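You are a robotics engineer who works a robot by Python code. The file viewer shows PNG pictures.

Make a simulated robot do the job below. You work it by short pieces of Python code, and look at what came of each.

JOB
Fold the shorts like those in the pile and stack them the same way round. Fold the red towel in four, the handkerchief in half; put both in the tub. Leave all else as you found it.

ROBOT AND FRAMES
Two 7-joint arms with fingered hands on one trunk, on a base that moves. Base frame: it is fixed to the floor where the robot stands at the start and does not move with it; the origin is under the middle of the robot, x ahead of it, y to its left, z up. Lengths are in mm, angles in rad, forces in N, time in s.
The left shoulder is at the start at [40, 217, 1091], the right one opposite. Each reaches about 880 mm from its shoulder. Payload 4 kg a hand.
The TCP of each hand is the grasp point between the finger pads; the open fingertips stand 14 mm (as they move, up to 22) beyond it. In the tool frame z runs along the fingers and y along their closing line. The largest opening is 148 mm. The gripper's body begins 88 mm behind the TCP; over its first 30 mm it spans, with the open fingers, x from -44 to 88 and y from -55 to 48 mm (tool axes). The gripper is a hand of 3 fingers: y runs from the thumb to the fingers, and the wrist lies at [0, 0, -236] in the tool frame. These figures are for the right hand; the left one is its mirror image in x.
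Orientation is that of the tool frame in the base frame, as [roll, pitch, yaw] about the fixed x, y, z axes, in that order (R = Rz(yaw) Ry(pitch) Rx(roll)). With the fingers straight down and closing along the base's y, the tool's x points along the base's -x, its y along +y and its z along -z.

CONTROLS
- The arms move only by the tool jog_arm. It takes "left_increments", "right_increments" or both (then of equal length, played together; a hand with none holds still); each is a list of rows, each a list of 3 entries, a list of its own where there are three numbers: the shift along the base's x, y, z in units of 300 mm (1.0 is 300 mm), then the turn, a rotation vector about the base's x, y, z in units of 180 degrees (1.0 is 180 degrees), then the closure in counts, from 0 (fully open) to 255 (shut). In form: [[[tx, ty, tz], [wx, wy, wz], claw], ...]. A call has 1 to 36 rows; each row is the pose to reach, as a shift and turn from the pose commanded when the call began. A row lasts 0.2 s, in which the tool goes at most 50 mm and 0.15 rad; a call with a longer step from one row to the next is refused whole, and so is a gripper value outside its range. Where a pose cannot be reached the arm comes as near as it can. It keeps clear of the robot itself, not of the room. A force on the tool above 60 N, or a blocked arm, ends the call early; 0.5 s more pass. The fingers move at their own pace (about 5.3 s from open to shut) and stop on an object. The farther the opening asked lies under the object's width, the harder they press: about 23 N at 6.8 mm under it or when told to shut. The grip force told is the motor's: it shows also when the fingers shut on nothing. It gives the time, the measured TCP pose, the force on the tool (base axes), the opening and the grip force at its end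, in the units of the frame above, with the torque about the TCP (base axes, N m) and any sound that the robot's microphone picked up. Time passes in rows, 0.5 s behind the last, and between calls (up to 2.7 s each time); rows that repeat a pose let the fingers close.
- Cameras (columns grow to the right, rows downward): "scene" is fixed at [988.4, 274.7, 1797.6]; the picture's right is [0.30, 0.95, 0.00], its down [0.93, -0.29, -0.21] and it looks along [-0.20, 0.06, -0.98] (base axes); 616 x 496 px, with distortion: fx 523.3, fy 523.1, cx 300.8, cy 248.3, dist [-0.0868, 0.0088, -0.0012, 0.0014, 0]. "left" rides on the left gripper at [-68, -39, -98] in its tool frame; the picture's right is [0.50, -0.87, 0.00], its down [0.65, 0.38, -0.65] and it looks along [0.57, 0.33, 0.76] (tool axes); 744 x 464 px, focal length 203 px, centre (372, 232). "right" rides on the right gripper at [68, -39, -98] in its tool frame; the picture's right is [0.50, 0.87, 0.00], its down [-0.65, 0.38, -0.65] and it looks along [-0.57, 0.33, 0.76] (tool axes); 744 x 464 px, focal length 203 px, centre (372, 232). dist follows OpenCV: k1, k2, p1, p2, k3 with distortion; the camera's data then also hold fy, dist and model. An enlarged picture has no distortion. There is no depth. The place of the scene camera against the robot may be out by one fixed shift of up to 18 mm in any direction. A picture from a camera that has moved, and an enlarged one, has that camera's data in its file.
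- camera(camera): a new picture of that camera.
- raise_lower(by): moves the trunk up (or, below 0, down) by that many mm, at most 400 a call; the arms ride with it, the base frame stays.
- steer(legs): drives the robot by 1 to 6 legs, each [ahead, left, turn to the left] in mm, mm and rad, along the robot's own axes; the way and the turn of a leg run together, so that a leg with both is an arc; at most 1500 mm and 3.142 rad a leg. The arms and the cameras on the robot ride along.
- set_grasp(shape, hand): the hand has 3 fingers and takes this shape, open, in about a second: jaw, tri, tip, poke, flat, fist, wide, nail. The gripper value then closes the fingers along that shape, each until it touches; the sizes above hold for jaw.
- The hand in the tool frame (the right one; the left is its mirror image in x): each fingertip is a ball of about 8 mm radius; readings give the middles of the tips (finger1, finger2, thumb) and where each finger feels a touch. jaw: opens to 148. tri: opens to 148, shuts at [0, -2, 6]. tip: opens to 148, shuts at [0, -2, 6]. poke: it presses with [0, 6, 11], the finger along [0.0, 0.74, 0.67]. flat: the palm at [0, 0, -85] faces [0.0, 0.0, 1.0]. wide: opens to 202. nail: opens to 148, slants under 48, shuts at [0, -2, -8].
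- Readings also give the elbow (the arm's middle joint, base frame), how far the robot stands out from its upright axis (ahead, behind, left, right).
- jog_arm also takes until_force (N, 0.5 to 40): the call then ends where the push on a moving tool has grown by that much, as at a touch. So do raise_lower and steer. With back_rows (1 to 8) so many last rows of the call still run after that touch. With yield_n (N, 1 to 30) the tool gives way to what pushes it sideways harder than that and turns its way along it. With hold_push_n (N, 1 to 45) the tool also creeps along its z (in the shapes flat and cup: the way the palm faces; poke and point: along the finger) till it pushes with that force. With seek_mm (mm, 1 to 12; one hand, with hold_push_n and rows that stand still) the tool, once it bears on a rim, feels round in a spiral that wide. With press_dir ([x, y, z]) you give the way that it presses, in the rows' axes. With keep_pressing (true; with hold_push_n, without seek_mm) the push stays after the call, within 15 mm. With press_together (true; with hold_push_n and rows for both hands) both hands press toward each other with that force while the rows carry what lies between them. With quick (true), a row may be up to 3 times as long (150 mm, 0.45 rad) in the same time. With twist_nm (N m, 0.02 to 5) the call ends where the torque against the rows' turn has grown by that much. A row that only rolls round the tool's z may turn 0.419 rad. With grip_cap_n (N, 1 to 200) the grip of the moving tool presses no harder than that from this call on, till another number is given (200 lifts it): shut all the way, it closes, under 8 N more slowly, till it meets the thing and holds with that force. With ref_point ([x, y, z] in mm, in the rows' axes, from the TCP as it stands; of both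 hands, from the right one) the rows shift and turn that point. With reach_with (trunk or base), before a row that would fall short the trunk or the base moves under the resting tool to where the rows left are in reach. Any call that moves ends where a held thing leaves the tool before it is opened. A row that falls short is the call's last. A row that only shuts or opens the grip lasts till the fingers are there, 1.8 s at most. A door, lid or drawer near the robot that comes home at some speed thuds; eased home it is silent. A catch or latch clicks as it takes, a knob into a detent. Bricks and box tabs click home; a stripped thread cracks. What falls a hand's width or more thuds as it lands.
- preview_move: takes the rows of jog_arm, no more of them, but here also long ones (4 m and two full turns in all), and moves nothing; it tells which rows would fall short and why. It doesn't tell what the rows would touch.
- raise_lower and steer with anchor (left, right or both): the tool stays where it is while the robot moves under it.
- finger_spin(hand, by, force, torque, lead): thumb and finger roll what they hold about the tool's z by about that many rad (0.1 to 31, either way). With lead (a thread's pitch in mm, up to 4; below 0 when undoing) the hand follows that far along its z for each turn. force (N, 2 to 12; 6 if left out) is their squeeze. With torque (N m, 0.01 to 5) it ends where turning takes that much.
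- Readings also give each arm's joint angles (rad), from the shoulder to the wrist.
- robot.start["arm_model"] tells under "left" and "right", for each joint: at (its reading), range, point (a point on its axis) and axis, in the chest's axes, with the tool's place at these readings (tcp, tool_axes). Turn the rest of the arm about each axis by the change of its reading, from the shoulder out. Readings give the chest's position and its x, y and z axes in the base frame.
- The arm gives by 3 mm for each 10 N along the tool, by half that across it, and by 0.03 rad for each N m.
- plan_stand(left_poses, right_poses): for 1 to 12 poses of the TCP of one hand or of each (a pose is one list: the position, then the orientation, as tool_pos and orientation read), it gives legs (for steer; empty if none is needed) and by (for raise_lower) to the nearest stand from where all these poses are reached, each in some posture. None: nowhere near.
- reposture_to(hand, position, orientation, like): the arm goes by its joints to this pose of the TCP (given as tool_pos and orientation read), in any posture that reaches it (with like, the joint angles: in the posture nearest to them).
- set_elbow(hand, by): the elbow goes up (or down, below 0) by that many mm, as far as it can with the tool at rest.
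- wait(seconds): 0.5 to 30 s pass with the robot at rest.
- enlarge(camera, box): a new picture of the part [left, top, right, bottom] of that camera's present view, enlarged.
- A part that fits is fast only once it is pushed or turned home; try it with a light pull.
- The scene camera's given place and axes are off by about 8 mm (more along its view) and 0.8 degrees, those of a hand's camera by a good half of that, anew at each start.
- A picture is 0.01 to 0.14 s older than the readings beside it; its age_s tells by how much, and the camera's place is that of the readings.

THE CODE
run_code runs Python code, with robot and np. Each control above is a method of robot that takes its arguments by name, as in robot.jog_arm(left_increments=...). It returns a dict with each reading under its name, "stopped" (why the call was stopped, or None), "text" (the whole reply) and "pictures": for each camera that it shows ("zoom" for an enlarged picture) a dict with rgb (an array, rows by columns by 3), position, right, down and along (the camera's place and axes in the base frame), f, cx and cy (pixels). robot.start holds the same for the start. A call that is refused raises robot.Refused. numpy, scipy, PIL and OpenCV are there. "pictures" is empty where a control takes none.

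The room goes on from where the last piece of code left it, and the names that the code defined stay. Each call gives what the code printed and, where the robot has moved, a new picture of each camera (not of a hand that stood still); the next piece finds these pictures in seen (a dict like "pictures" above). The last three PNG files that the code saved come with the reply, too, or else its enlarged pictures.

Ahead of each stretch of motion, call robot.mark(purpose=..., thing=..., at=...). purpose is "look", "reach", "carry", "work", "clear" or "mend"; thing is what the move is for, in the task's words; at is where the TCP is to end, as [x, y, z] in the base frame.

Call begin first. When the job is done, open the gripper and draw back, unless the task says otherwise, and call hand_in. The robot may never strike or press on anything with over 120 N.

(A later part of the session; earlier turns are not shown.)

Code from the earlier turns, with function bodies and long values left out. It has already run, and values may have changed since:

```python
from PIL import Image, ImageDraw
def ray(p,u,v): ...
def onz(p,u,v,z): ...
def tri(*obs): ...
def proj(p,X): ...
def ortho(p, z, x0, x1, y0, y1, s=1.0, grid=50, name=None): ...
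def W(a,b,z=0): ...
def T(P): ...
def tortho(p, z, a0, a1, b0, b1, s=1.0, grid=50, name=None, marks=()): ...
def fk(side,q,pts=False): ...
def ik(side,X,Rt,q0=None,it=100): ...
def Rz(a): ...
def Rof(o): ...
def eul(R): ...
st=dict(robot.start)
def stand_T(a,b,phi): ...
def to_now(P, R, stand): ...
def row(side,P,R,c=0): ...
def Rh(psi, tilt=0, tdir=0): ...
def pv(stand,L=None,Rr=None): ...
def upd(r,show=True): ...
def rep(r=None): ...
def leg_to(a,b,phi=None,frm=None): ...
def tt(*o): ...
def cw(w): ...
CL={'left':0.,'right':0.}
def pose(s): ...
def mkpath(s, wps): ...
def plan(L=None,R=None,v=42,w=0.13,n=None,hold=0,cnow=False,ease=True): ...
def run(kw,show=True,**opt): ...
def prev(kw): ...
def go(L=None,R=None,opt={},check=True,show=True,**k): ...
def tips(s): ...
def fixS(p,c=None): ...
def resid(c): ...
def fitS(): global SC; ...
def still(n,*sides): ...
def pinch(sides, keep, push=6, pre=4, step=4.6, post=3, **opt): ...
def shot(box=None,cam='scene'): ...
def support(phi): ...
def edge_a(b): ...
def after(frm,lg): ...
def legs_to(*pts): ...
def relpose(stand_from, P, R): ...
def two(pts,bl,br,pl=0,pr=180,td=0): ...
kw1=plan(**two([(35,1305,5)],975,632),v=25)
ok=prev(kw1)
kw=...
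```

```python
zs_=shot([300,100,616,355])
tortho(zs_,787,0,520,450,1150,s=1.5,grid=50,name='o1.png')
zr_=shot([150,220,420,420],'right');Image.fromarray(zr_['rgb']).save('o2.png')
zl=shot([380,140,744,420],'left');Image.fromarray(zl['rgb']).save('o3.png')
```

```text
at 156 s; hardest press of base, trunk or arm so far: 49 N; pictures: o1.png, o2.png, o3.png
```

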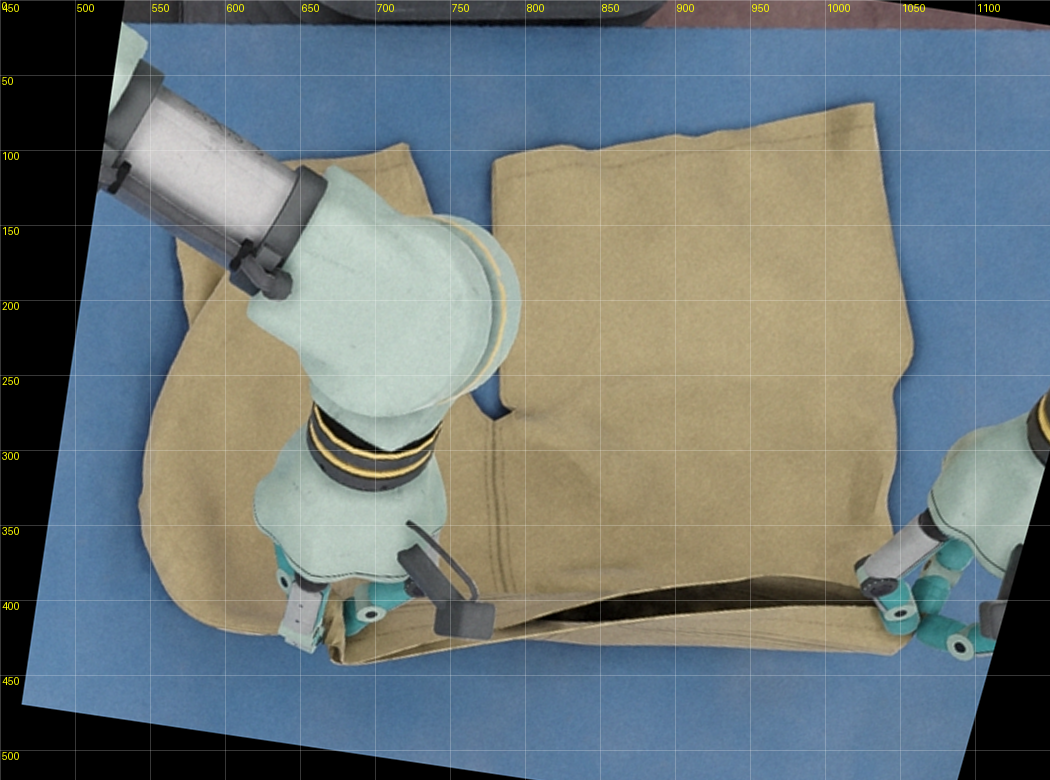

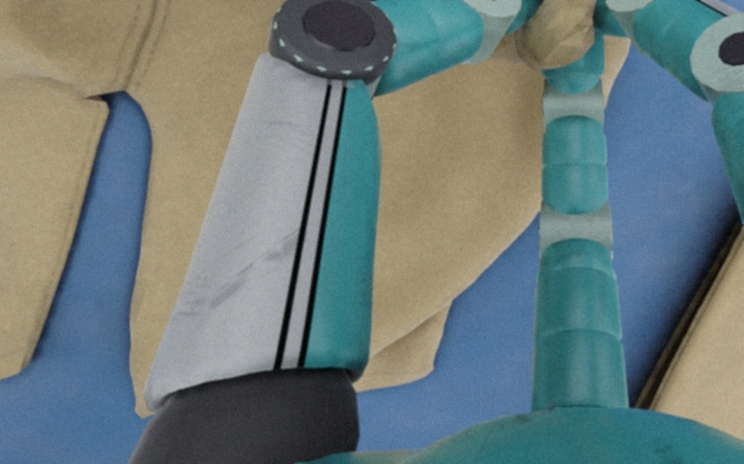

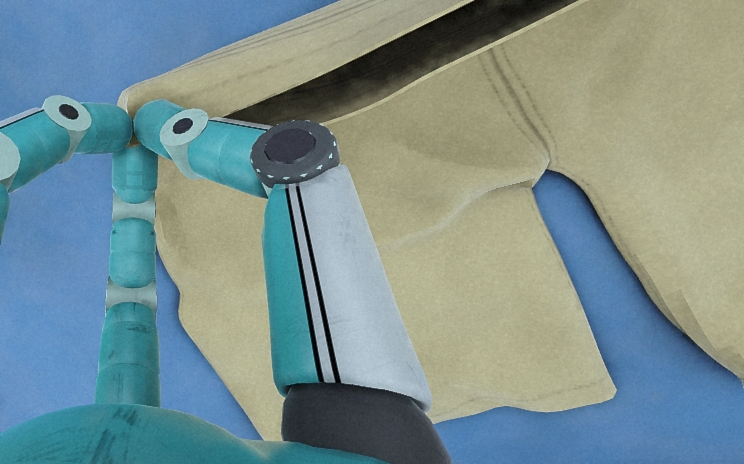

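```python
kw=plan(**two([(500,865,36),(556,812,40)],975,634),v=18)
if prev(kw): r=run(kw)
r=run(plan(R=[(W(556,630,824),None,cw(45))],n=7,cnow=True,ease=False),show=False)
robot.mark(purpose='reach',thing='shorts',at=list(W(140,570,800)))
r=go(R=[(W(520,605,880),Rh(180,30,0),None),(W(330,480,900),Rh(180,8,0),cw(55))],v=35)
zs_=shot([280,100,616,420])
tortho(zs_,787,0,650,450,1150,s=1.5,grid=50,name='o1.png')
```

```text
preview 12 rows: every row is in reach
t 160.0 stopped None | base a,b,phi [-227.8  790.2    0.4] chest z 1091.0
  left T [556.  974.8 811.9] F [-2.3, -2.0, -0.4] w 16.4 g 23.2 q [ 1.47  0.38 -1.7   1.01 -2.36  0.99 -0.95]
  right T [555.9 633.9 812.6] F [-0.2, 0.9, 0.4] w 8.1 g 22.6 q [ 1.52  0.32 -1.83  1.02 -2.33  0.97 -0.83]
  > left joints allow a turn about the tool's z of: [2.269, -4.363]
  > right joints allow a turn about the tool's z of: [4.189, -2.443]
  > hardest press of base, trunk or arm so far: 49 N
  > stops so far: 2
preview 11 rows: every row is in reach
t 164.6 stopped None | base a,b,phi [-227.8  790.2    0.4] chest z 1091.0
  left T [556.  974.3 811.9] F [-2.1, -1.0, -0.2] w 16.1 g 23.1 q [ 1.46  0.37 -1.7   1.   -2.36  0.99 -0.96]
  right T [329.4 479.8 899.6] F [-0.3, -0.1, 0.6] w 54.6 g 0.1 q [ 1.91  0.86 -1.94  1.66 -1.94  1.59 -1.27]
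  > right joints allow a turn about the tool's z of: [4.712, -1.745]
  > hardest press of base, trunk or arm so far: 49 N
  > stops so far: 2
at 165 s; hardest press of base, trunk or arm so far: 49 N; pictures: scene, right, left, o1.png
```

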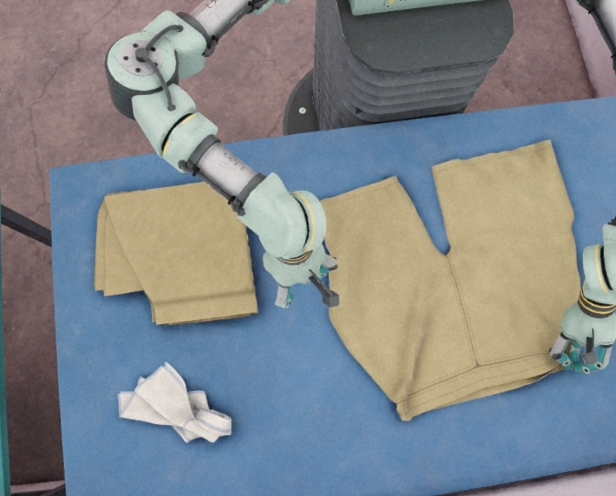

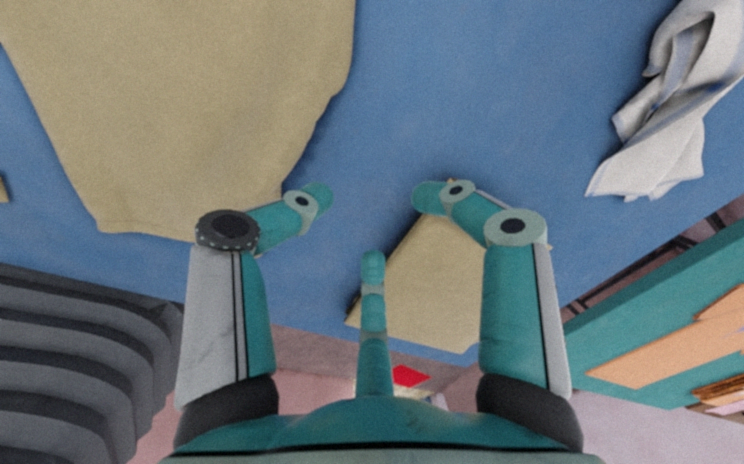

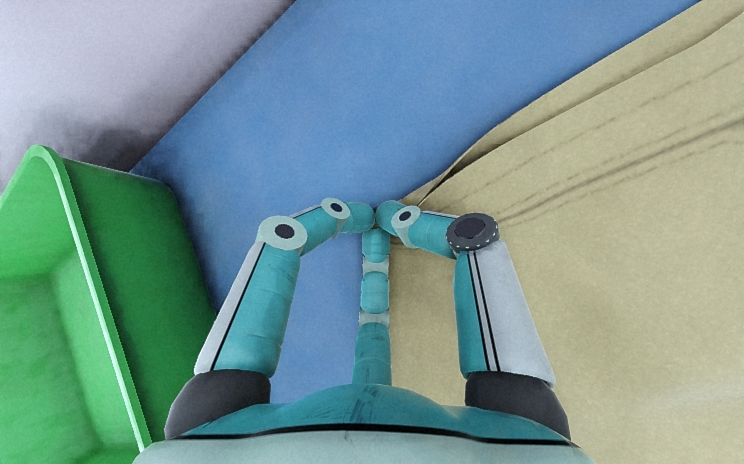

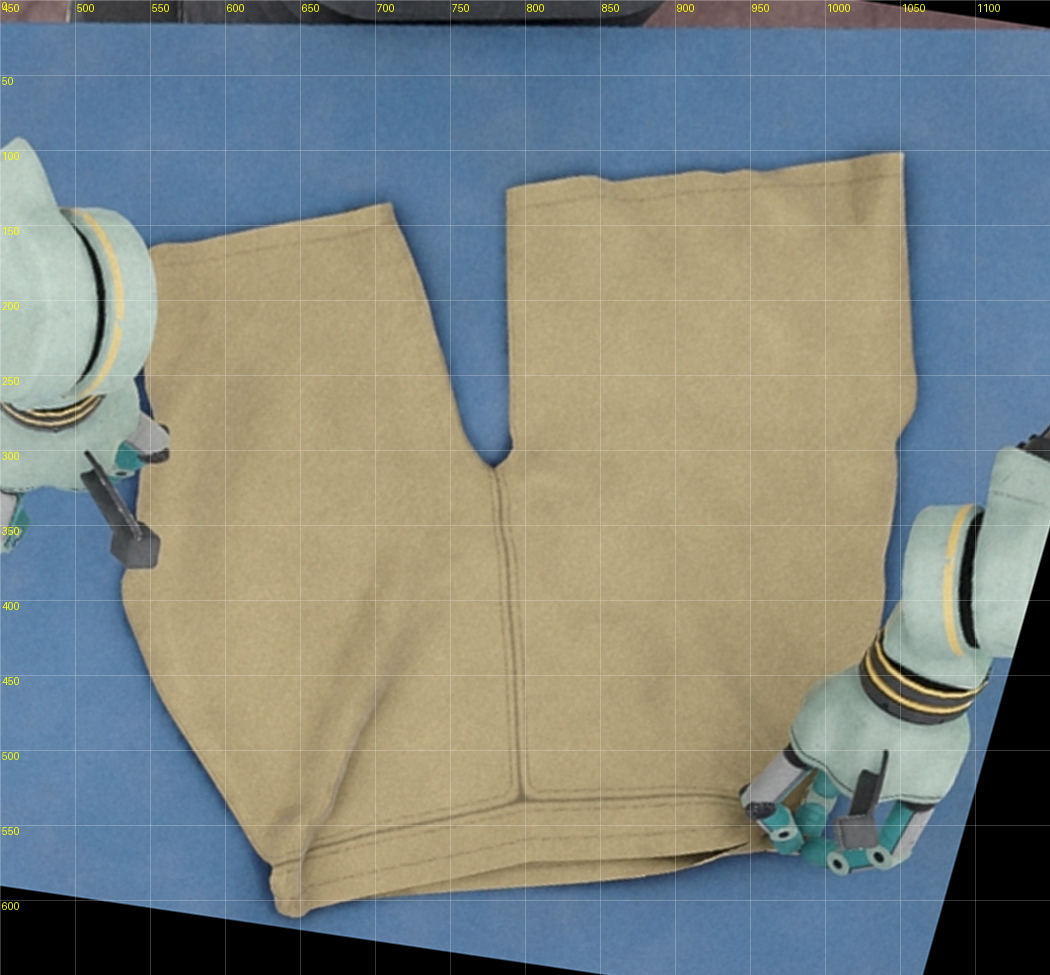

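```python
zr_=shot([180,60,400,260],'right');Image.fromarray(zr_['rgb']).save('o2.png')
tortho(seen['right'],787,80,450,450,800,s=2.4,grid=50,name='o1.png')
z2=shot([370,370,450,435]);Image.fromarray(z2['rgb']).save('o3.png')
```

```text
at 165 s; hardest press of base, trunk or arm so far: 49 N; pictures: o2.png, o1.png, o3.png
```

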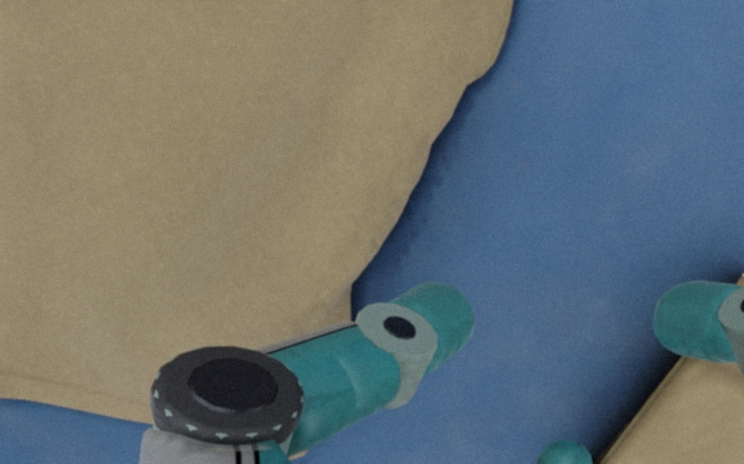

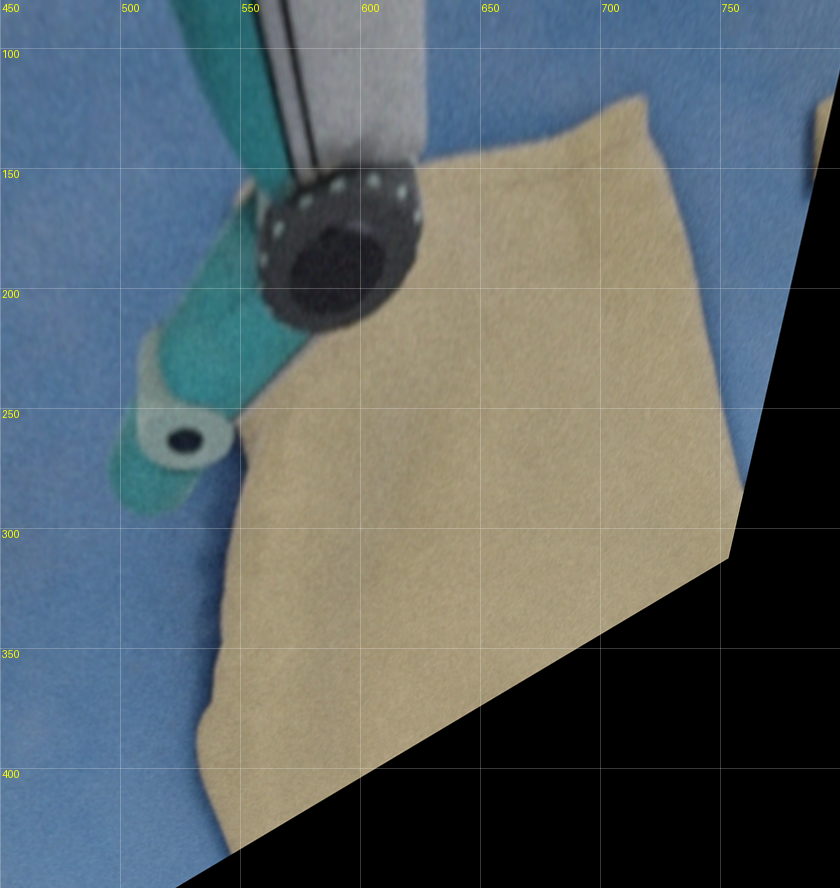

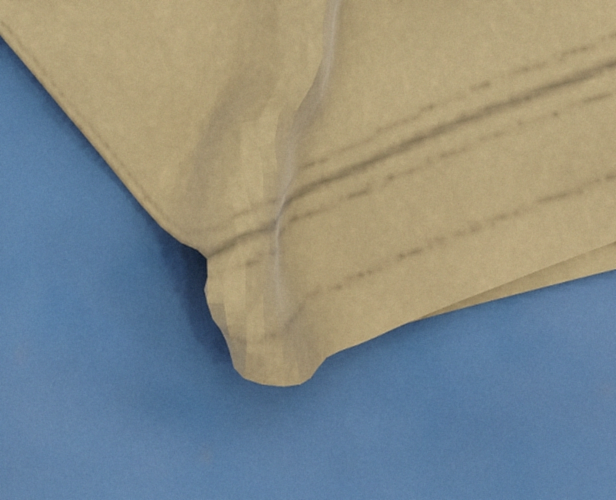

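```python
robot.mark(purpose='mend',thing='shorts',at=list(W(160,560,800)))
r=go(R=[(W(220,490,890),Rh(100),None),(W(130,540,860),Rh(20),None)],v=35,w=0.14)
zs_=shot([280,150,450,287]);tortho(zs_,787,80,400,480,800,s=2.8,grid=50,name='o1.png')
zr_=shot([150,60,600,340],'right');Image.fromarray(zr_['rgb']).save('o2.png')
```

```text
preview 22 rows: every row is in reach
t 169.6 stopped None | base a,b,phi [-227.8  790.2    0.4] chest z 1090.9
  left T [555.8 974.3 812.1] F [-2.0, -1.0, -0.3] w 16.1 g 22.8 q [ 1.46  0.37 -1.7   1.   -2.36  0.99 -0.96]
  right T [130.  539.2 861. ] F [0.6, -0.1, 0.4] w 54.6 g 0.1 q [ 1.64  1.02 -1.62  2.37 -2.15  1.88  1.99]
  > right joints allow a turn about the tool's z of: [1.571, -5.236]
  > hardest press of base, trunk or arm so far: 49 N
  > stops so far: 2
at 170 s; hardest press of base, trunk or arm so far: 49 N; pictures: scene, right, o1.png, o2.png
```

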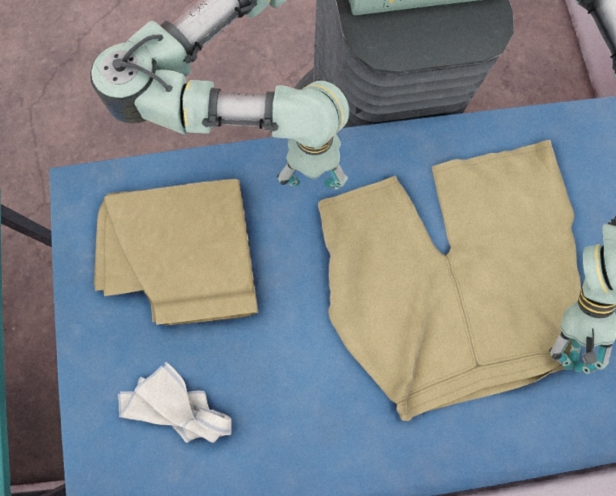

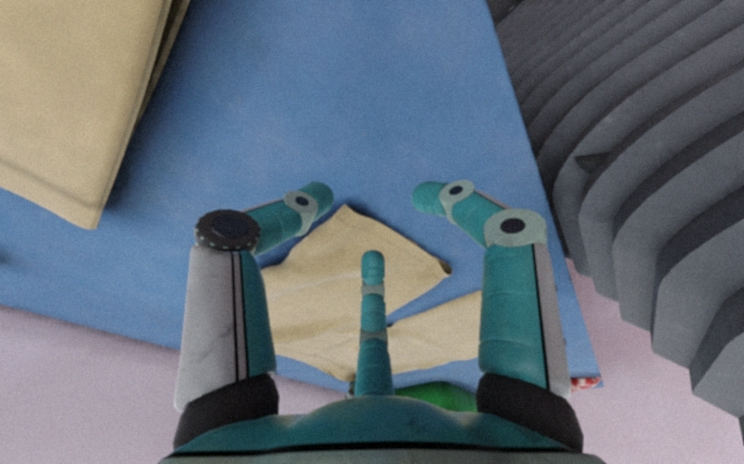

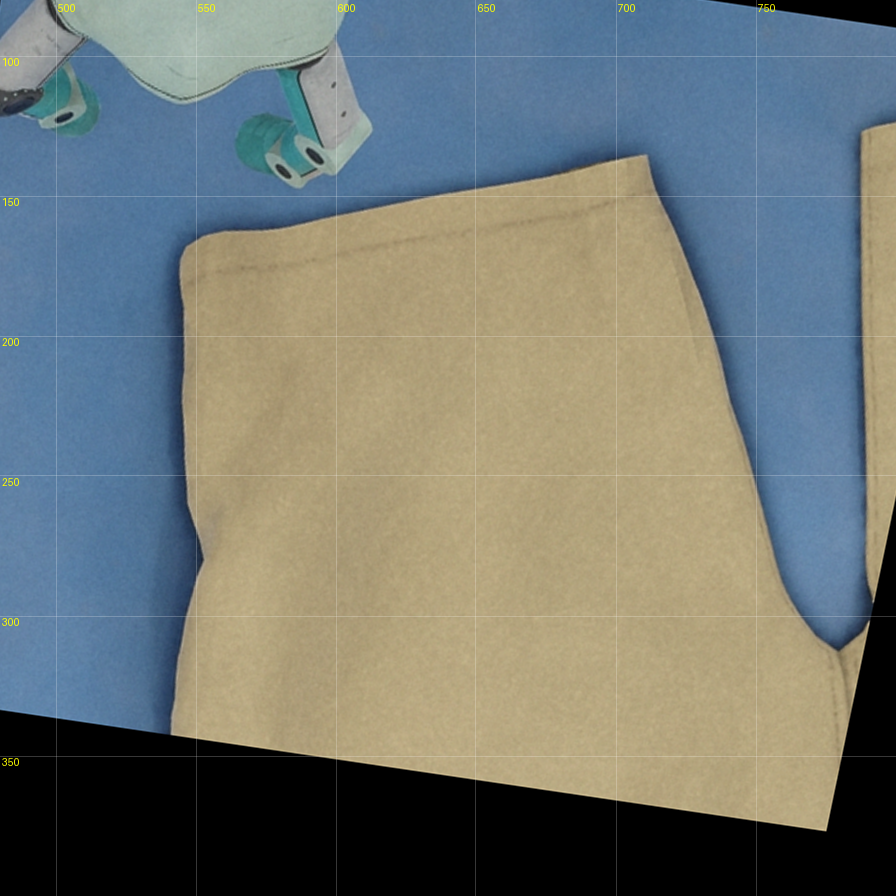

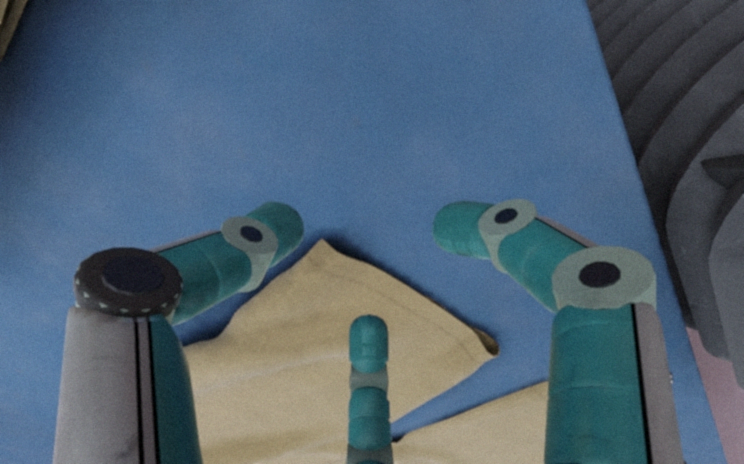

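```python
r=go(R=[(W(162,565,835),Rh(75),None),(W(170,568,808),Rh(90),None)],v=22,show=False)
r=pinch(['right'],0.8,push=7,pre=7)
r=go(R=[(W(195,575,860),None,None),(W(205,590,935),None,None)],v=18,check=False)
zs_=shot([280,130,480,291]);Image.fromarray(zs_['rgb']).save('o1.png')
```

```text
preview 11 rows: every row is in reach
t 177.5 stopped None | base a,b,phi [-227.8  790.2    0.4] chest z 1088.7
  left T [555.5 974.7 812.2] F [-1.6, -1.4, -1.3] w 16.1 g 23.3 q [ 1.47  0.37 -1.7   1.   -2.36  0.99 -0.96]
  right T [191.4 569.5 794.8] F [-2.0, 0.1, 7.0] w 16.1 g 23.2 q [ 1.62  0.84 -1.84  2.12 -2.14  1.62  0.8 ]
  > left_mean force: [-1.6, -1.45, -1.21]
  > right_mean force: [-2.24, 0.04, 7.29]
  > right joints allow a turn about the tool's z of: [2.793, -4.014]
  > hardest press of base, trunk or arm so far: 49 N
  > stops so far: 2
t 180.0 stopped None | base a,b,phi [-227.8  790.2    0.4] chest z 1088.7
  left T [555.9 974.4 811.9] F [-1.6, -1.6, -1.0] w 16.1 g 23.4 q [ 1.47  0.38 -1.7   1.01 -2.36  0.99 -0.96]
  right T [206.1 590.  932.4] F [0.0, -0.2, 0.1] w 14.8 g 23.4 q [ 1.89  0.78 -1.72  2.05 -1.92  1.86  0.66]
  > right joints allow a turn about the tool's z of: [2.967, -3.665]
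  > hardest press of base, trunk or arm so far: 49 N
  > stops so far: 2
at 180 s; hardest press of base, trunk or arm so far: 49 N; pictures: scene, right, o1.png
```

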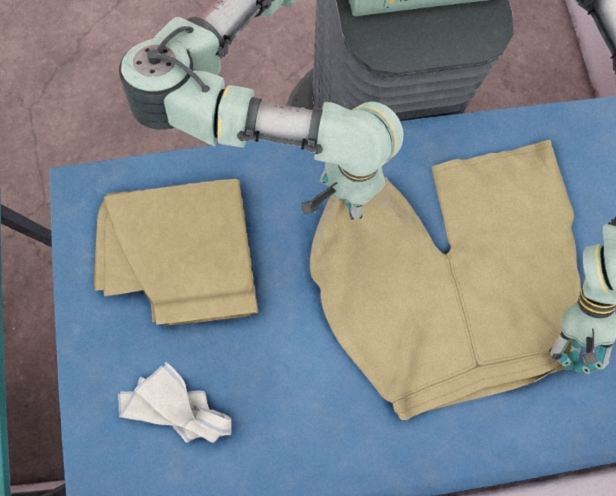

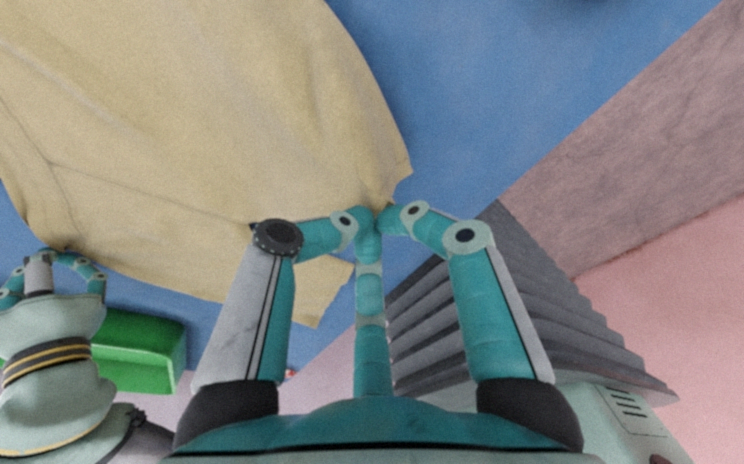

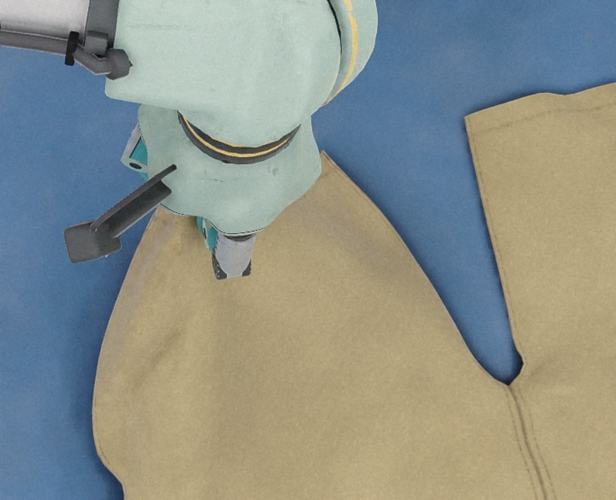

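```python
p=seen['right'];o,d=ray(p,412,172);P=pose('right')[0]
for t in range(120,300,15):
    X=o+d*t;print(t,np.round(T(X)),round(np.linalg.norm(X-P)),np.round(proj(seen['scene'],X)[0]))
print(tt((p,*proj(p,W(280,510,800))[0]),(zs_,100,455)))
zr_=shot([300,60,500,240],'right')
```

```text
120 [202. 553. 924.] 38 [329. 205.]
135 [196. 557. 910.] 41 [331. 204.]
150 [191. 561. 897.] 49 [332. 203.]
165 [185. 565. 883.] 59 [333. 202.]
180 [180. 568. 870.] 71 [334. 201.]
195 [174. 572. 857.] 84 [335. 200.]
210 [168. 576. 843.] 98 [336. 199.]
225 [163. 580. 830.] 112 [337. 198.]
240 [157. 584. 816.] 126 [339. 197.]
255 [152. 588. 803.] 140 [340. 196.]
270 [146. 592. 790.] 155 [341. 195.]
285 [141. 595. 776.] 169 [342. 195.]
(array([299.7, 510.3, 679.7]), array([6.9, 6.9]))
at 181 s; hardest press of base, trunk or arm so far: 49 N; pictures: 208_zoom.png
```

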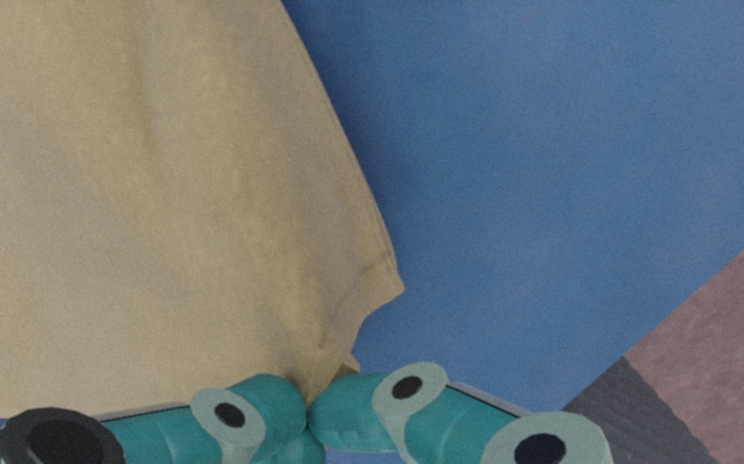

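```python
r=go(R=[(W(190,565,915),Rh(90,25,-90),None),(W(178,585,860),Rh(90,25,-90),None),(W(165,612,815),Rh(90,15,-90),None)],v=16)
zs_=shot([280,130,480,291]);Image.fromarray(zs_['rgb']).save('o1.png')
```

```text
preview 12 rows: every row is in reach
t 184.0 stopped None | base a,b,phi [-227.8  790.2    0.4] chest z 1088.7
  left T [555.9 974.8 812. ] F [-1.6, -1.8, -1.2] w 16.1 g 23.0 q [ 1.47  0.38 -1.7   1.01 -2.36  0.99 -0.96]
  right T [165.2 612.1 815.8] F [0.1, -0.2, -0.1] w 14.6 g 23.1 q [ 1.7   0.56 -1.89  2.18 -2.23  1.9   1.01]
  > right joints allow a turn about the tool's z of: [2.443, -4.189]
  > hardest press of base, trunk or arm so far: 49 N
  > stops so far: 2
at 184 s; hardest press of base, trunk or arm so far: 49 N; pictures: scene, right, o1.png
```

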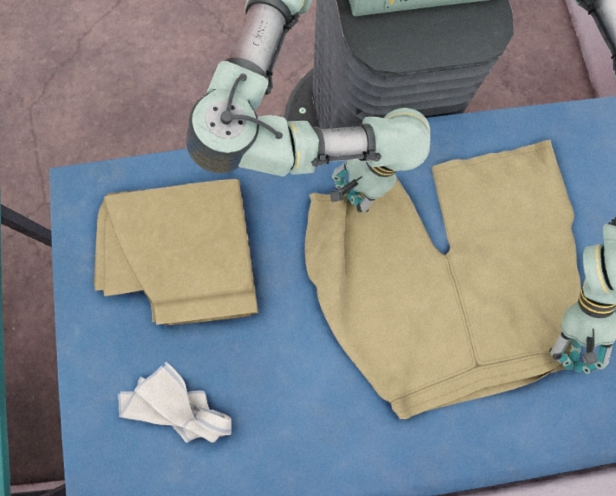

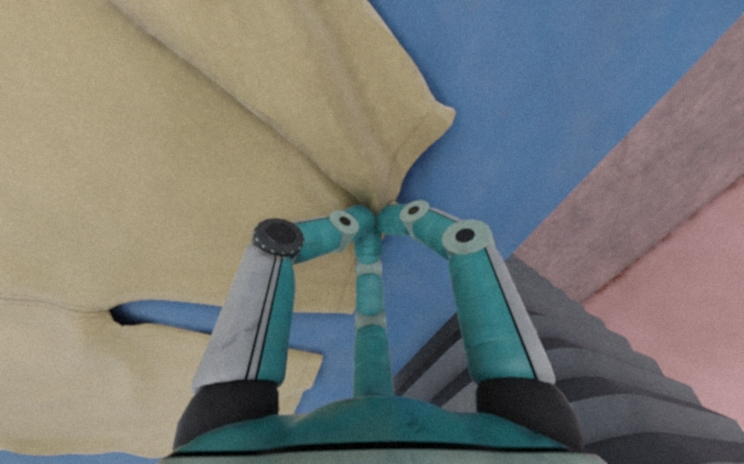

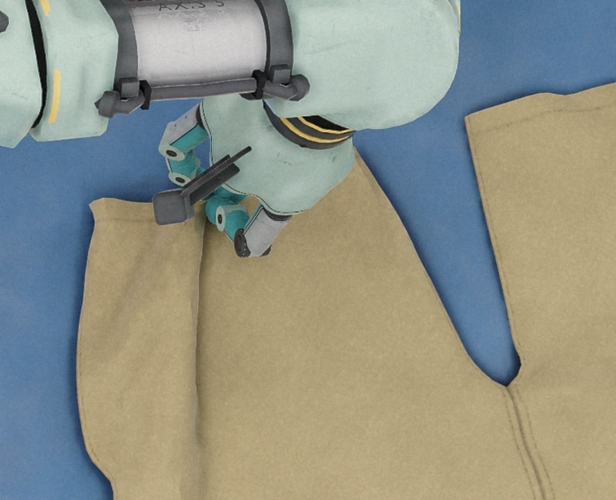

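```python
r=go(R=[(W(155,580,809),Rh(90,10,-90),None),(W(150,556,806),Rh(90,5,-90),None)],v=10)
zs_=shot([280,130,480,291]);tortho(zs_,787,80,400,420,820,s=2.4,grid=50,name='o1.png')
```

```text
preview 8 rows: every row is in reach
t 185.9 stopped None | base a,b,phi [-227.8  790.2    0.4] chest z 1090.9
  left T [555.9 974.3 811.8] F [-1.5, -1.7, -1.2] w 16.1 g 23.4 q [ 1.46  0.37 -1.7   1.   -2.36  0.99 -0.96]
  right T [150.1 555.4 805.9] F [1.0, 0.8, 0.2] w 14.6 g 23.3 q [ 1.67  0.86 -1.89  2.29 -2.23  1.73  0.92]
  > right joints allow a turn about the tool's z of: [2.618, -4.189]
  > hardest press of base, trunk or arm so far: 49 N
  > stops so far: 2
at 186 s; hardest press of base, trunk or arm so far: 49 N; pictures: scene, right, o1.png
```

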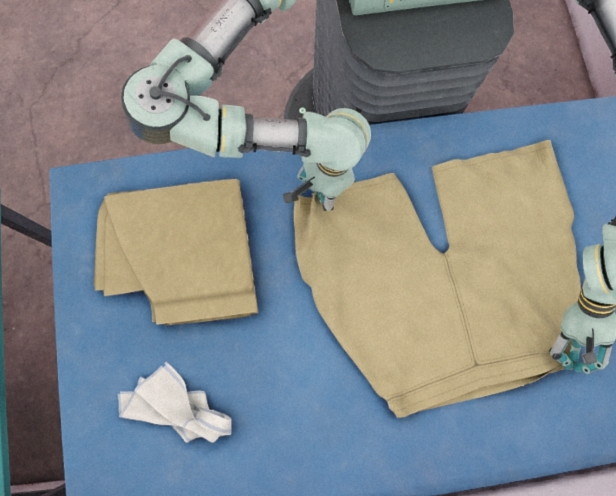

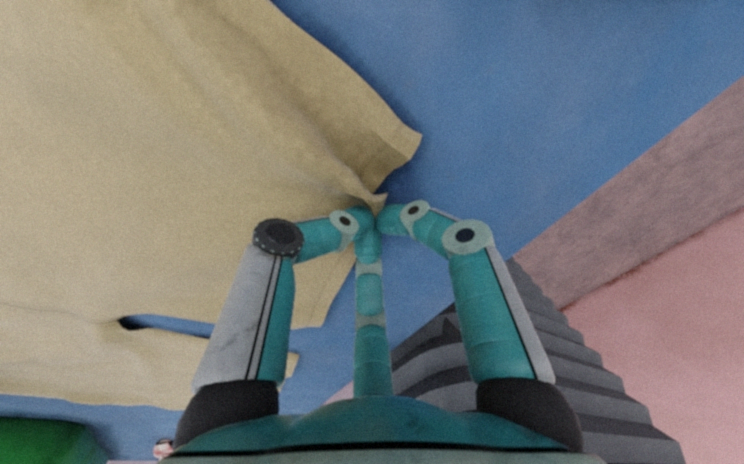

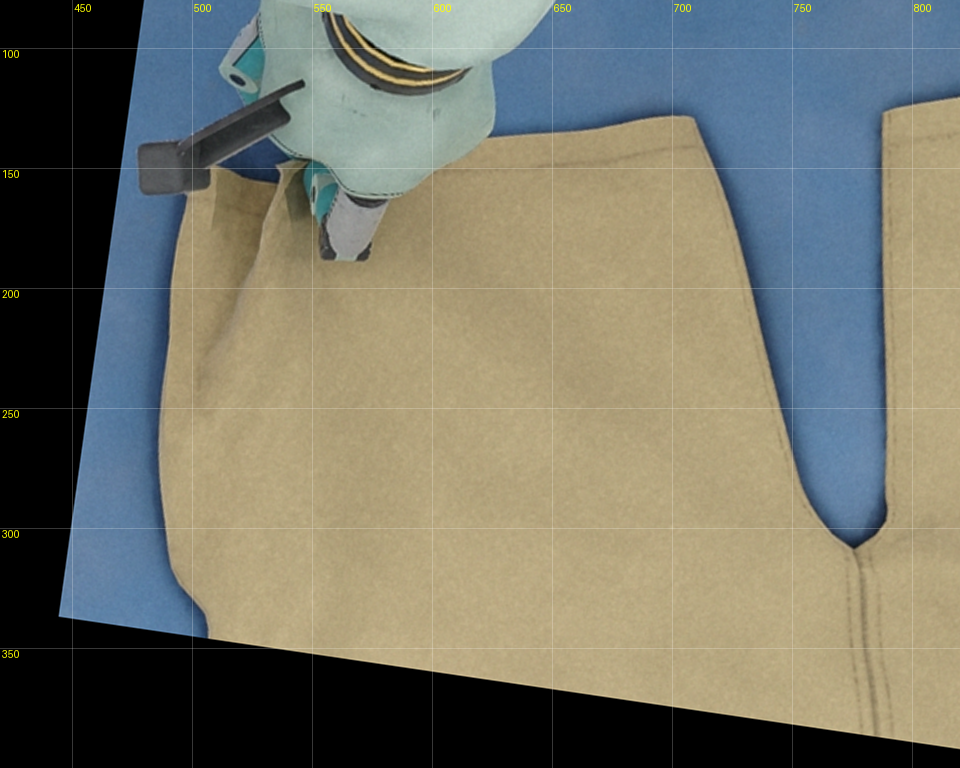

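```python
r=run(plan(R=[(W(152,545,799),Rh(90),cw(60))],n=10,cnow=True,ease=False),show=False)
r=go(R=[(W(150,540,840),None,None),(W(110,520,860),Rh(110),None)],v=25)
zs_=shot([270,120,616,440]);tortho(zs_,787,60,650,420,1100,s=1.5,grid=50,name='o1.png')
```

```text
preview 6 rows: every row is in reach
t 189.9 stopped None | base a,b,phi [-227.8  790.2    0.4] chest z 1090.9
  left T [555.8 974.1 812.1] F [-1.8, -1.6, -1.2] w 16.1 g 23.2 q [ 1.46  0.37 -1.7   1.   -2.36  0.99 -0.96]
  right T [110.3 519.6 860. ] F [0.5, 0.4, 0.0] w 59.5 g 0.1 q [ 1.82  1.09 -1.84  2.43 -2.08  1.74  0.44]
  > right joints allow a turn about the tool's z of: [3.316, -3.491]
  > hardest press of base, trunk or arm so far: 49 N
  > stops so far: 2
at 190 s; hardest press of base, trunk or arm so far: 49 N; pictures: scene, right, o1.png
```

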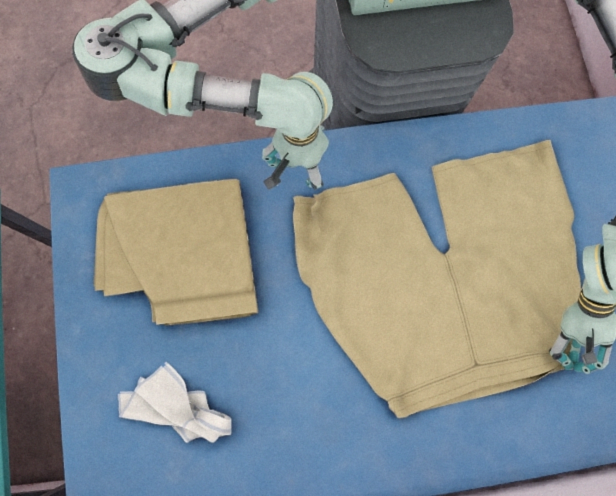

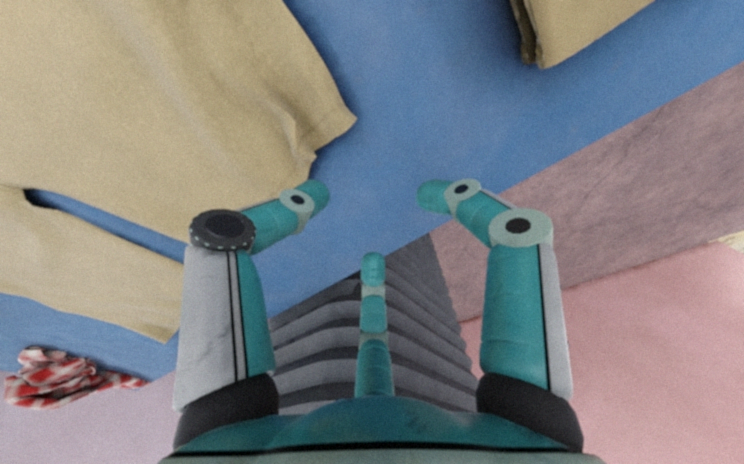

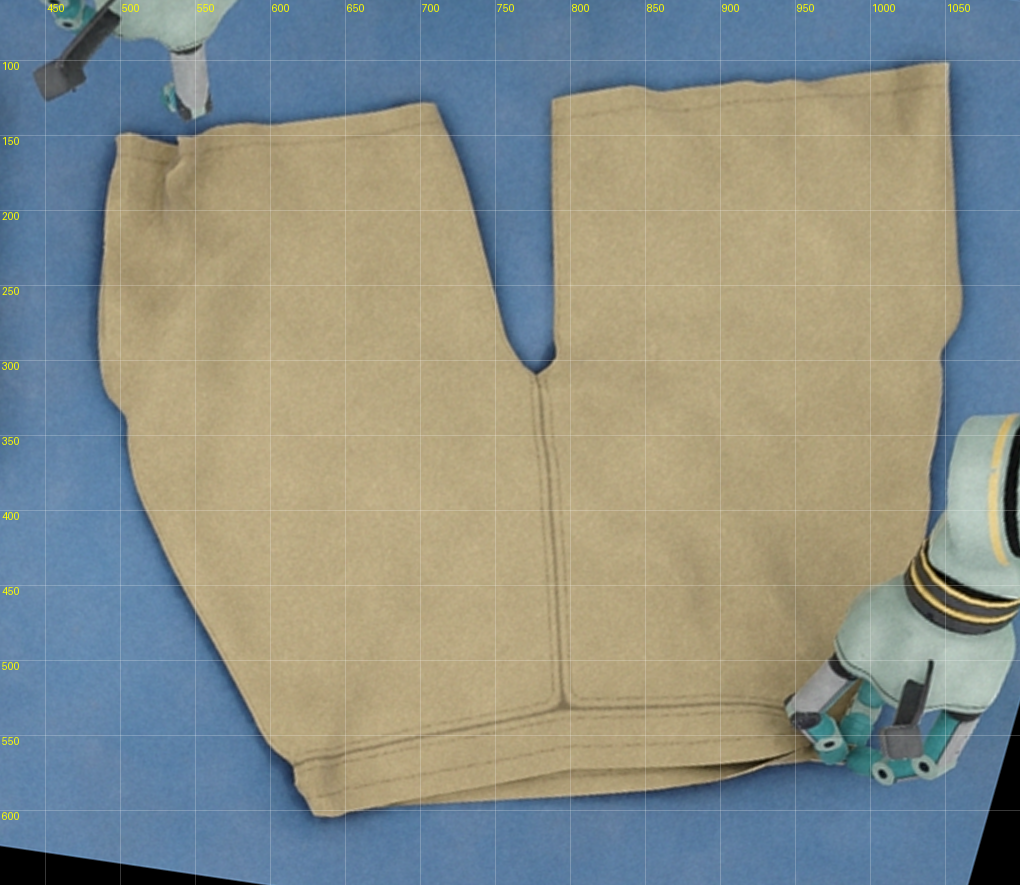

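```python
r=go(R=[(W(160,514,835),Rh(95),cw(14)),(W(170,513,803),Rh(90),cw(14))],n=9,v=20,cnow=True,show=False)
kw=plan(R=[(W(164,458,803),None,None)],v=7)
kw['right_increments']=[[[0,0,0],[0,0,0],int(CL['right'])]]*5+kw['right_increments']
r=run(kw,hold_push_n=4)
P=T(st['right_tool_pos'])
r=go(R=[(W(P[0],P[1],850),None,None),(W(120,520,880),Rh(70),cw(40))],v=25,show=False)
zs_=shot([270,120,616,440]);tortho(zs_,787,60,650,420,1100,s=1.5,grid=50,name='o1.png')
```

```text
preview 9 rows: every row is in reach
t 195.7 stopped None | base a,b,phi [-227.8  790.2    0.4] chest z 1089.3
  left T [555.7 974.2 812. ] F [-1.4, -2.0, -1.3] w 16.1 g 22.9 q [ 1.47  0.37 -1.7   1.   -2.36  0.99 -0.96]
  right T [163.8 458.1 796.9] F [0.8, 1.6, 3.4] w 14.8 g 0.1 q [ 1.68  1.16 -1.91  2.16 -2.14  1.62  0.52]
  > right joints allow a turn about the tool's z of: [2.618, -3.665]
  > hardest press of base, trunk or arm so far: 49 N
  > stops so far: 2
preview 8 rows: every row is in reach
at 198 s; hardest press of base, trunk or arm so far: 49 N; pictures: scene, right, o1.png
```

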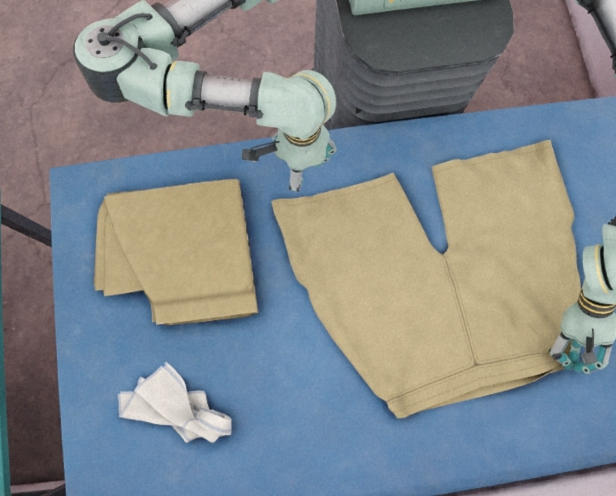

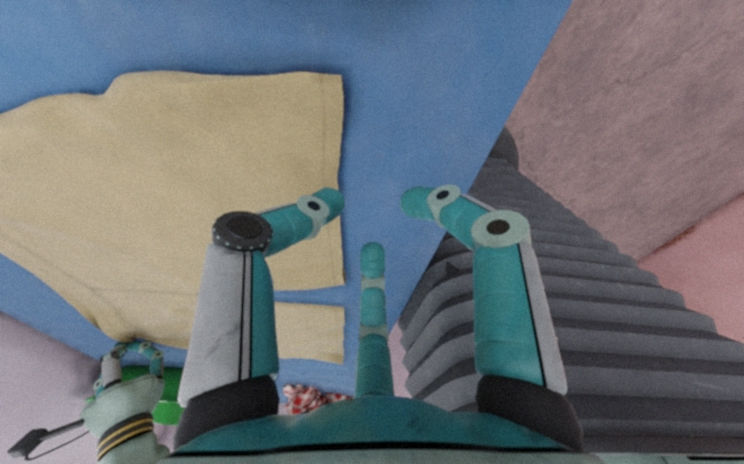

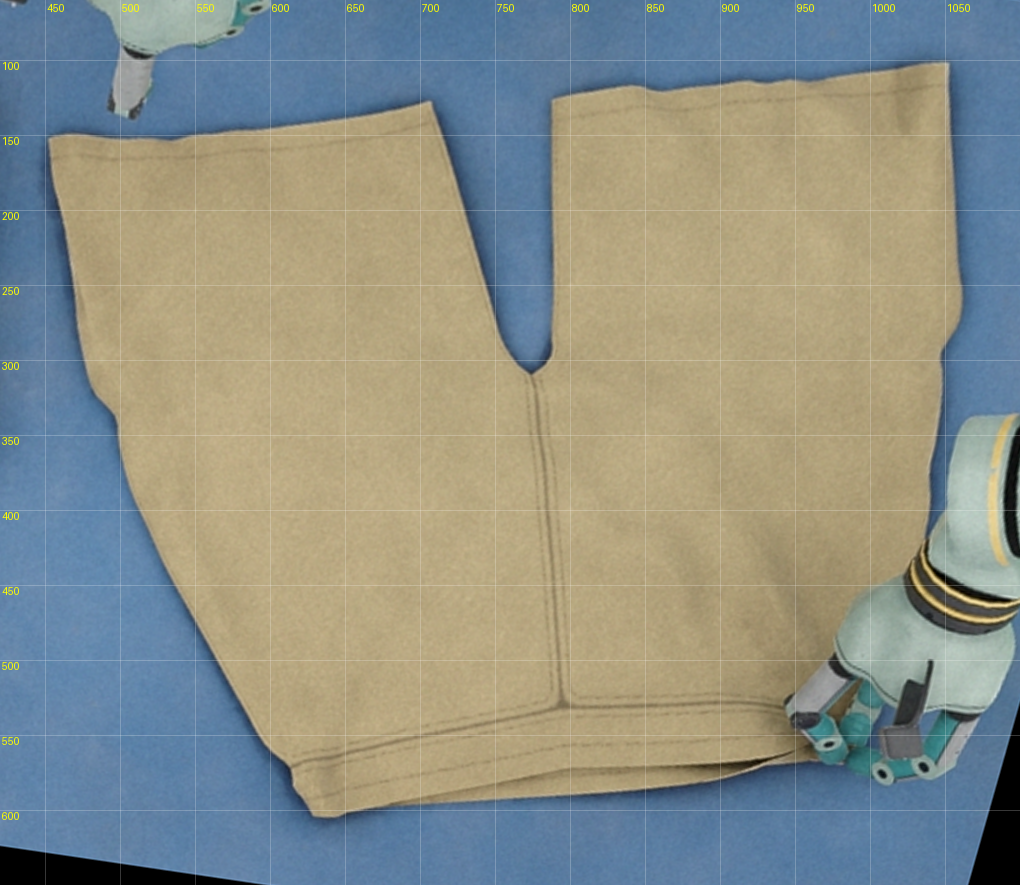

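```python
print(np.round(eul(pose('left')[1]),2))
for phi,a0,b0 in [(-50,-266,1180),(-45,-268,1150),(-40,-268,1150)]:
    s=stand_T(a0,b0,phi)
    print(phi,b0,pv(s,[(W(556,974,830),Rh(0,40,0)),(W(556,974,812),Rh(0,40,0))],[(W(124,900,900),Rh(5)),(W(124,1037,795),Rh(5))]))
    print('  P1',pv(s,[(W(556,974,830),Rh(0,40,0)),(W(562,915,905),Rh(0,42,-10))],[(W(124,1000,900),Rh(5)),(W(135,880,1020),Rh(5))]))
    s=stand_T(a0,b0-240,phi)
    print('  end',pv(s,[(W(570,700,900),Rh(0,42,-10)),(W(585,655,815),Rh(0,45,-15))],[(W(140,620,990),Rh(5)),(W(158,500,812),Rh(5,25,90))]))
```

```text
[-3.14  0.7   2.97]
-50 1180 every row is in reach
  P1 every row is in reach
  end right hand would fall short: row 2 (row 2: the arm is stretched; short by 44.0 mm and 0.087 rad; no clear posture reaches the last pose from here; it does with the base 100.0 mm ahead and 0.0 to the left; it does with the tool turned by [0.349, -0.332, -0.227] rad about the base axes; with reach_with the robot looks for a place from which the rows are in reach)
-45 1150 every row is in reach
  P1 every row is in reach
  end every row is in reach
-40 1150 every row is in reach
  P1 every row is in reach
  end every row is in reach
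at 198 s; hardest press of base, trunk or arm so far: 49 N; pictures: scene
```

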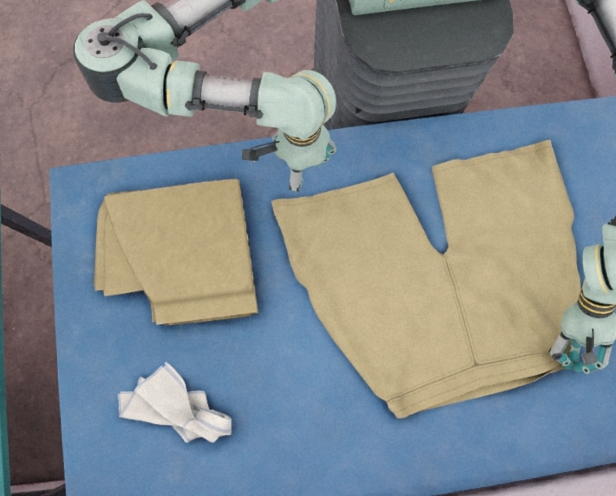

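```python
robot.mark(purpose='reach',thing='shorts',at=list(W(124,1037,800)))
lg=legs_to((-276,1145,-42))
r=upd(robot.steer(legs=lg,anchor='left'))
kw=plan(R=[(W(40,900,885),Rh(15),cw(65)),(W(124,1035,840),Rh(5),cw(65))],cnow=True,v=40)
if prev(kw): r=run(kw)
tortho(r['pictures']['right'],787,50,220,950,1120,s=4,grid=20,name='o1.png')
```

```text
leg [-174.97  321.94   -0.74] clearance [53. 56. 58. 59. 59. 57. 53. 49. 43. 36.]
t 205.8 stopped None | base a,b,phi [-274.  1140.4  -42.5] chest z 1091.2
  left T [555.5 965.  811.9] F [-2.2, 0.1, -0.2] w 16.1 g 22.3 q [ 1.51  0.63 -1.8   1.04 -2.56  1.29 -0.53]
  right T [-200.6  711.7  879.3] F [-0.1, 0.0, 0.7] w 40.3 g 0.1 q [ 1.8   1.08 -1.76  2.4  -2.06  1.83  1.08]
  > hardest press of base, trunk or arm so far: 49 N
  > stops so far: 2
preview 14 rows: every row is in reach
t 209.2 stopped None | base a,b,phi [-274.1 1140.3  -42.5] chest z 1090.7
  left T [556.1 965.1 811.5] F [-2.4, 0.1, 0.4] w 16.1 g 22.8 q [ 1.51  0.63 -1.81  1.05 -2.56  1.29 -0.53]
  right T [ 124.4 1035.5  839.6] F [0.0, -0.6, 0.9] w 64.7 g 0.1 q [ 1.58 -0.27 -1.63  1.5  -2.13  1.82  1.94]
  > right joints allow a turn about the tool's z of: [1.396, -5.061]
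  > hardest press of base, trunk or arm so far: 49 N
  > stops so far: 2
Traceback (most recent call last):
  File "code72", line 7, in <module>
    tortho(r['pictures']['right'],787,50,220,950,1120,s=4,grid=20,name='o1.png')
           ~~~~~~~~~~~~~^^^^^^^^^
KeyError: 'right'
at 209 s; hardest press of base, trunk or arm so far: 49 N; pictures: scene, right, left
```

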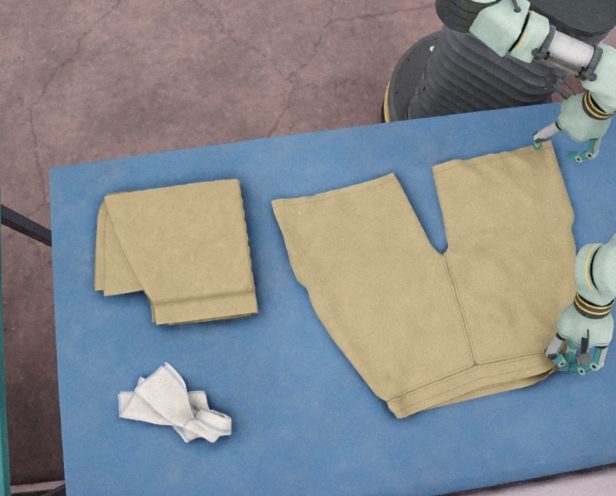

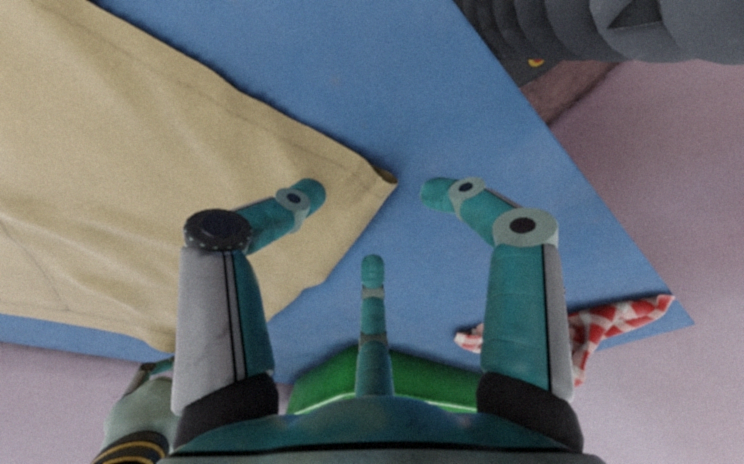

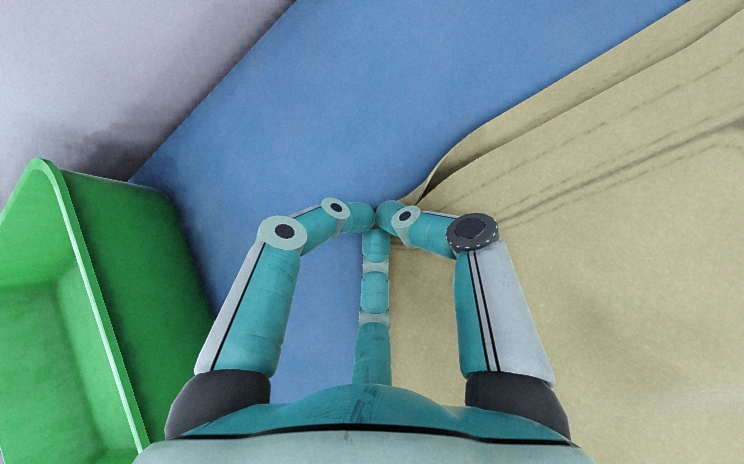

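```python
X,e=tt((seen['right'],397,181),(fixS(seen['scene']),551,141));print(X,e)
print(T(onz(seen['right'],397,181,790)))
r=go(R=[(W(125,1037,806),None,None)],v=14,show=False,check=False)
robot.mark(purpose='work',thing='shorts',at=list(W(160,500,815)))
r=pinch(['right'],0.75,push=7,pre=7)
P=T(st['right_tool_pos'])
r=go(L=[(W(558,962,835),None,None)],R=[(W(P[0]-6,P[1]+8,850),None,None)],v=14,check=False)
```

```text
[ 107.9 1048.1  794.9] [0.4 0.4]
[ 109.375 1049.664  790.   ]
t 215.9 stopped None | base a,b,phi [-274.1 1140.3  -42.5] chest z 1090.7
  left T [555.9 965.6 811.7] F [-1.9, -0.9, -0.4] w 16.1 g 23.3 q [ 1.51  0.63 -1.8   1.05 -2.56  1.29 -0.53]
  right T [ 127.6 1013.9  794.2] F [-0.4, 2.0, 8.1] w 20.0 g 23.1 q [ 1.51 -0.23 -1.69  1.48 -2.17  1.75  1.92]
  > left_mean force: [-1.95, -0.88, -0.29]
  > right_mean force: [0.03, 1.96, 7.63]
  > right joints allow a turn about the tool's z of: [1.396, -5.061]
  > hardest press of base, trunk or arm so far: 49 N
  > stops so far: 2
t 218.4 stopped None | base a,b,phi [-274.1 1140.3  -42.5] chest z 1090.6
  left T [557.7 961.6 834.7] F [-2.6, 0.1, 0.0] w 16.1 g 22.6 q [ 1.55  0.63 -1.81  1.05 -2.54  1.33 -0.56]
  right T [ 120.8 1020.2  847.1] F [0.4, -0.4, 0.3] w 18.7 g 22.8 q [ 1.61 -0.23 -1.63  1.53 -2.11  1.82  1.93]
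  > left joints allow a turn about the tool's z of: [2.618, -3.665]
  > right joints allow a turn about the tool's z of: [1.396, -4.887]
  > hardest press of base, trunk or arm so far: 49 N
  > stops so far: 2
at 218 s; hardest press of base, trunk or arm so far: 49 N; pictures: scene, right, left
```

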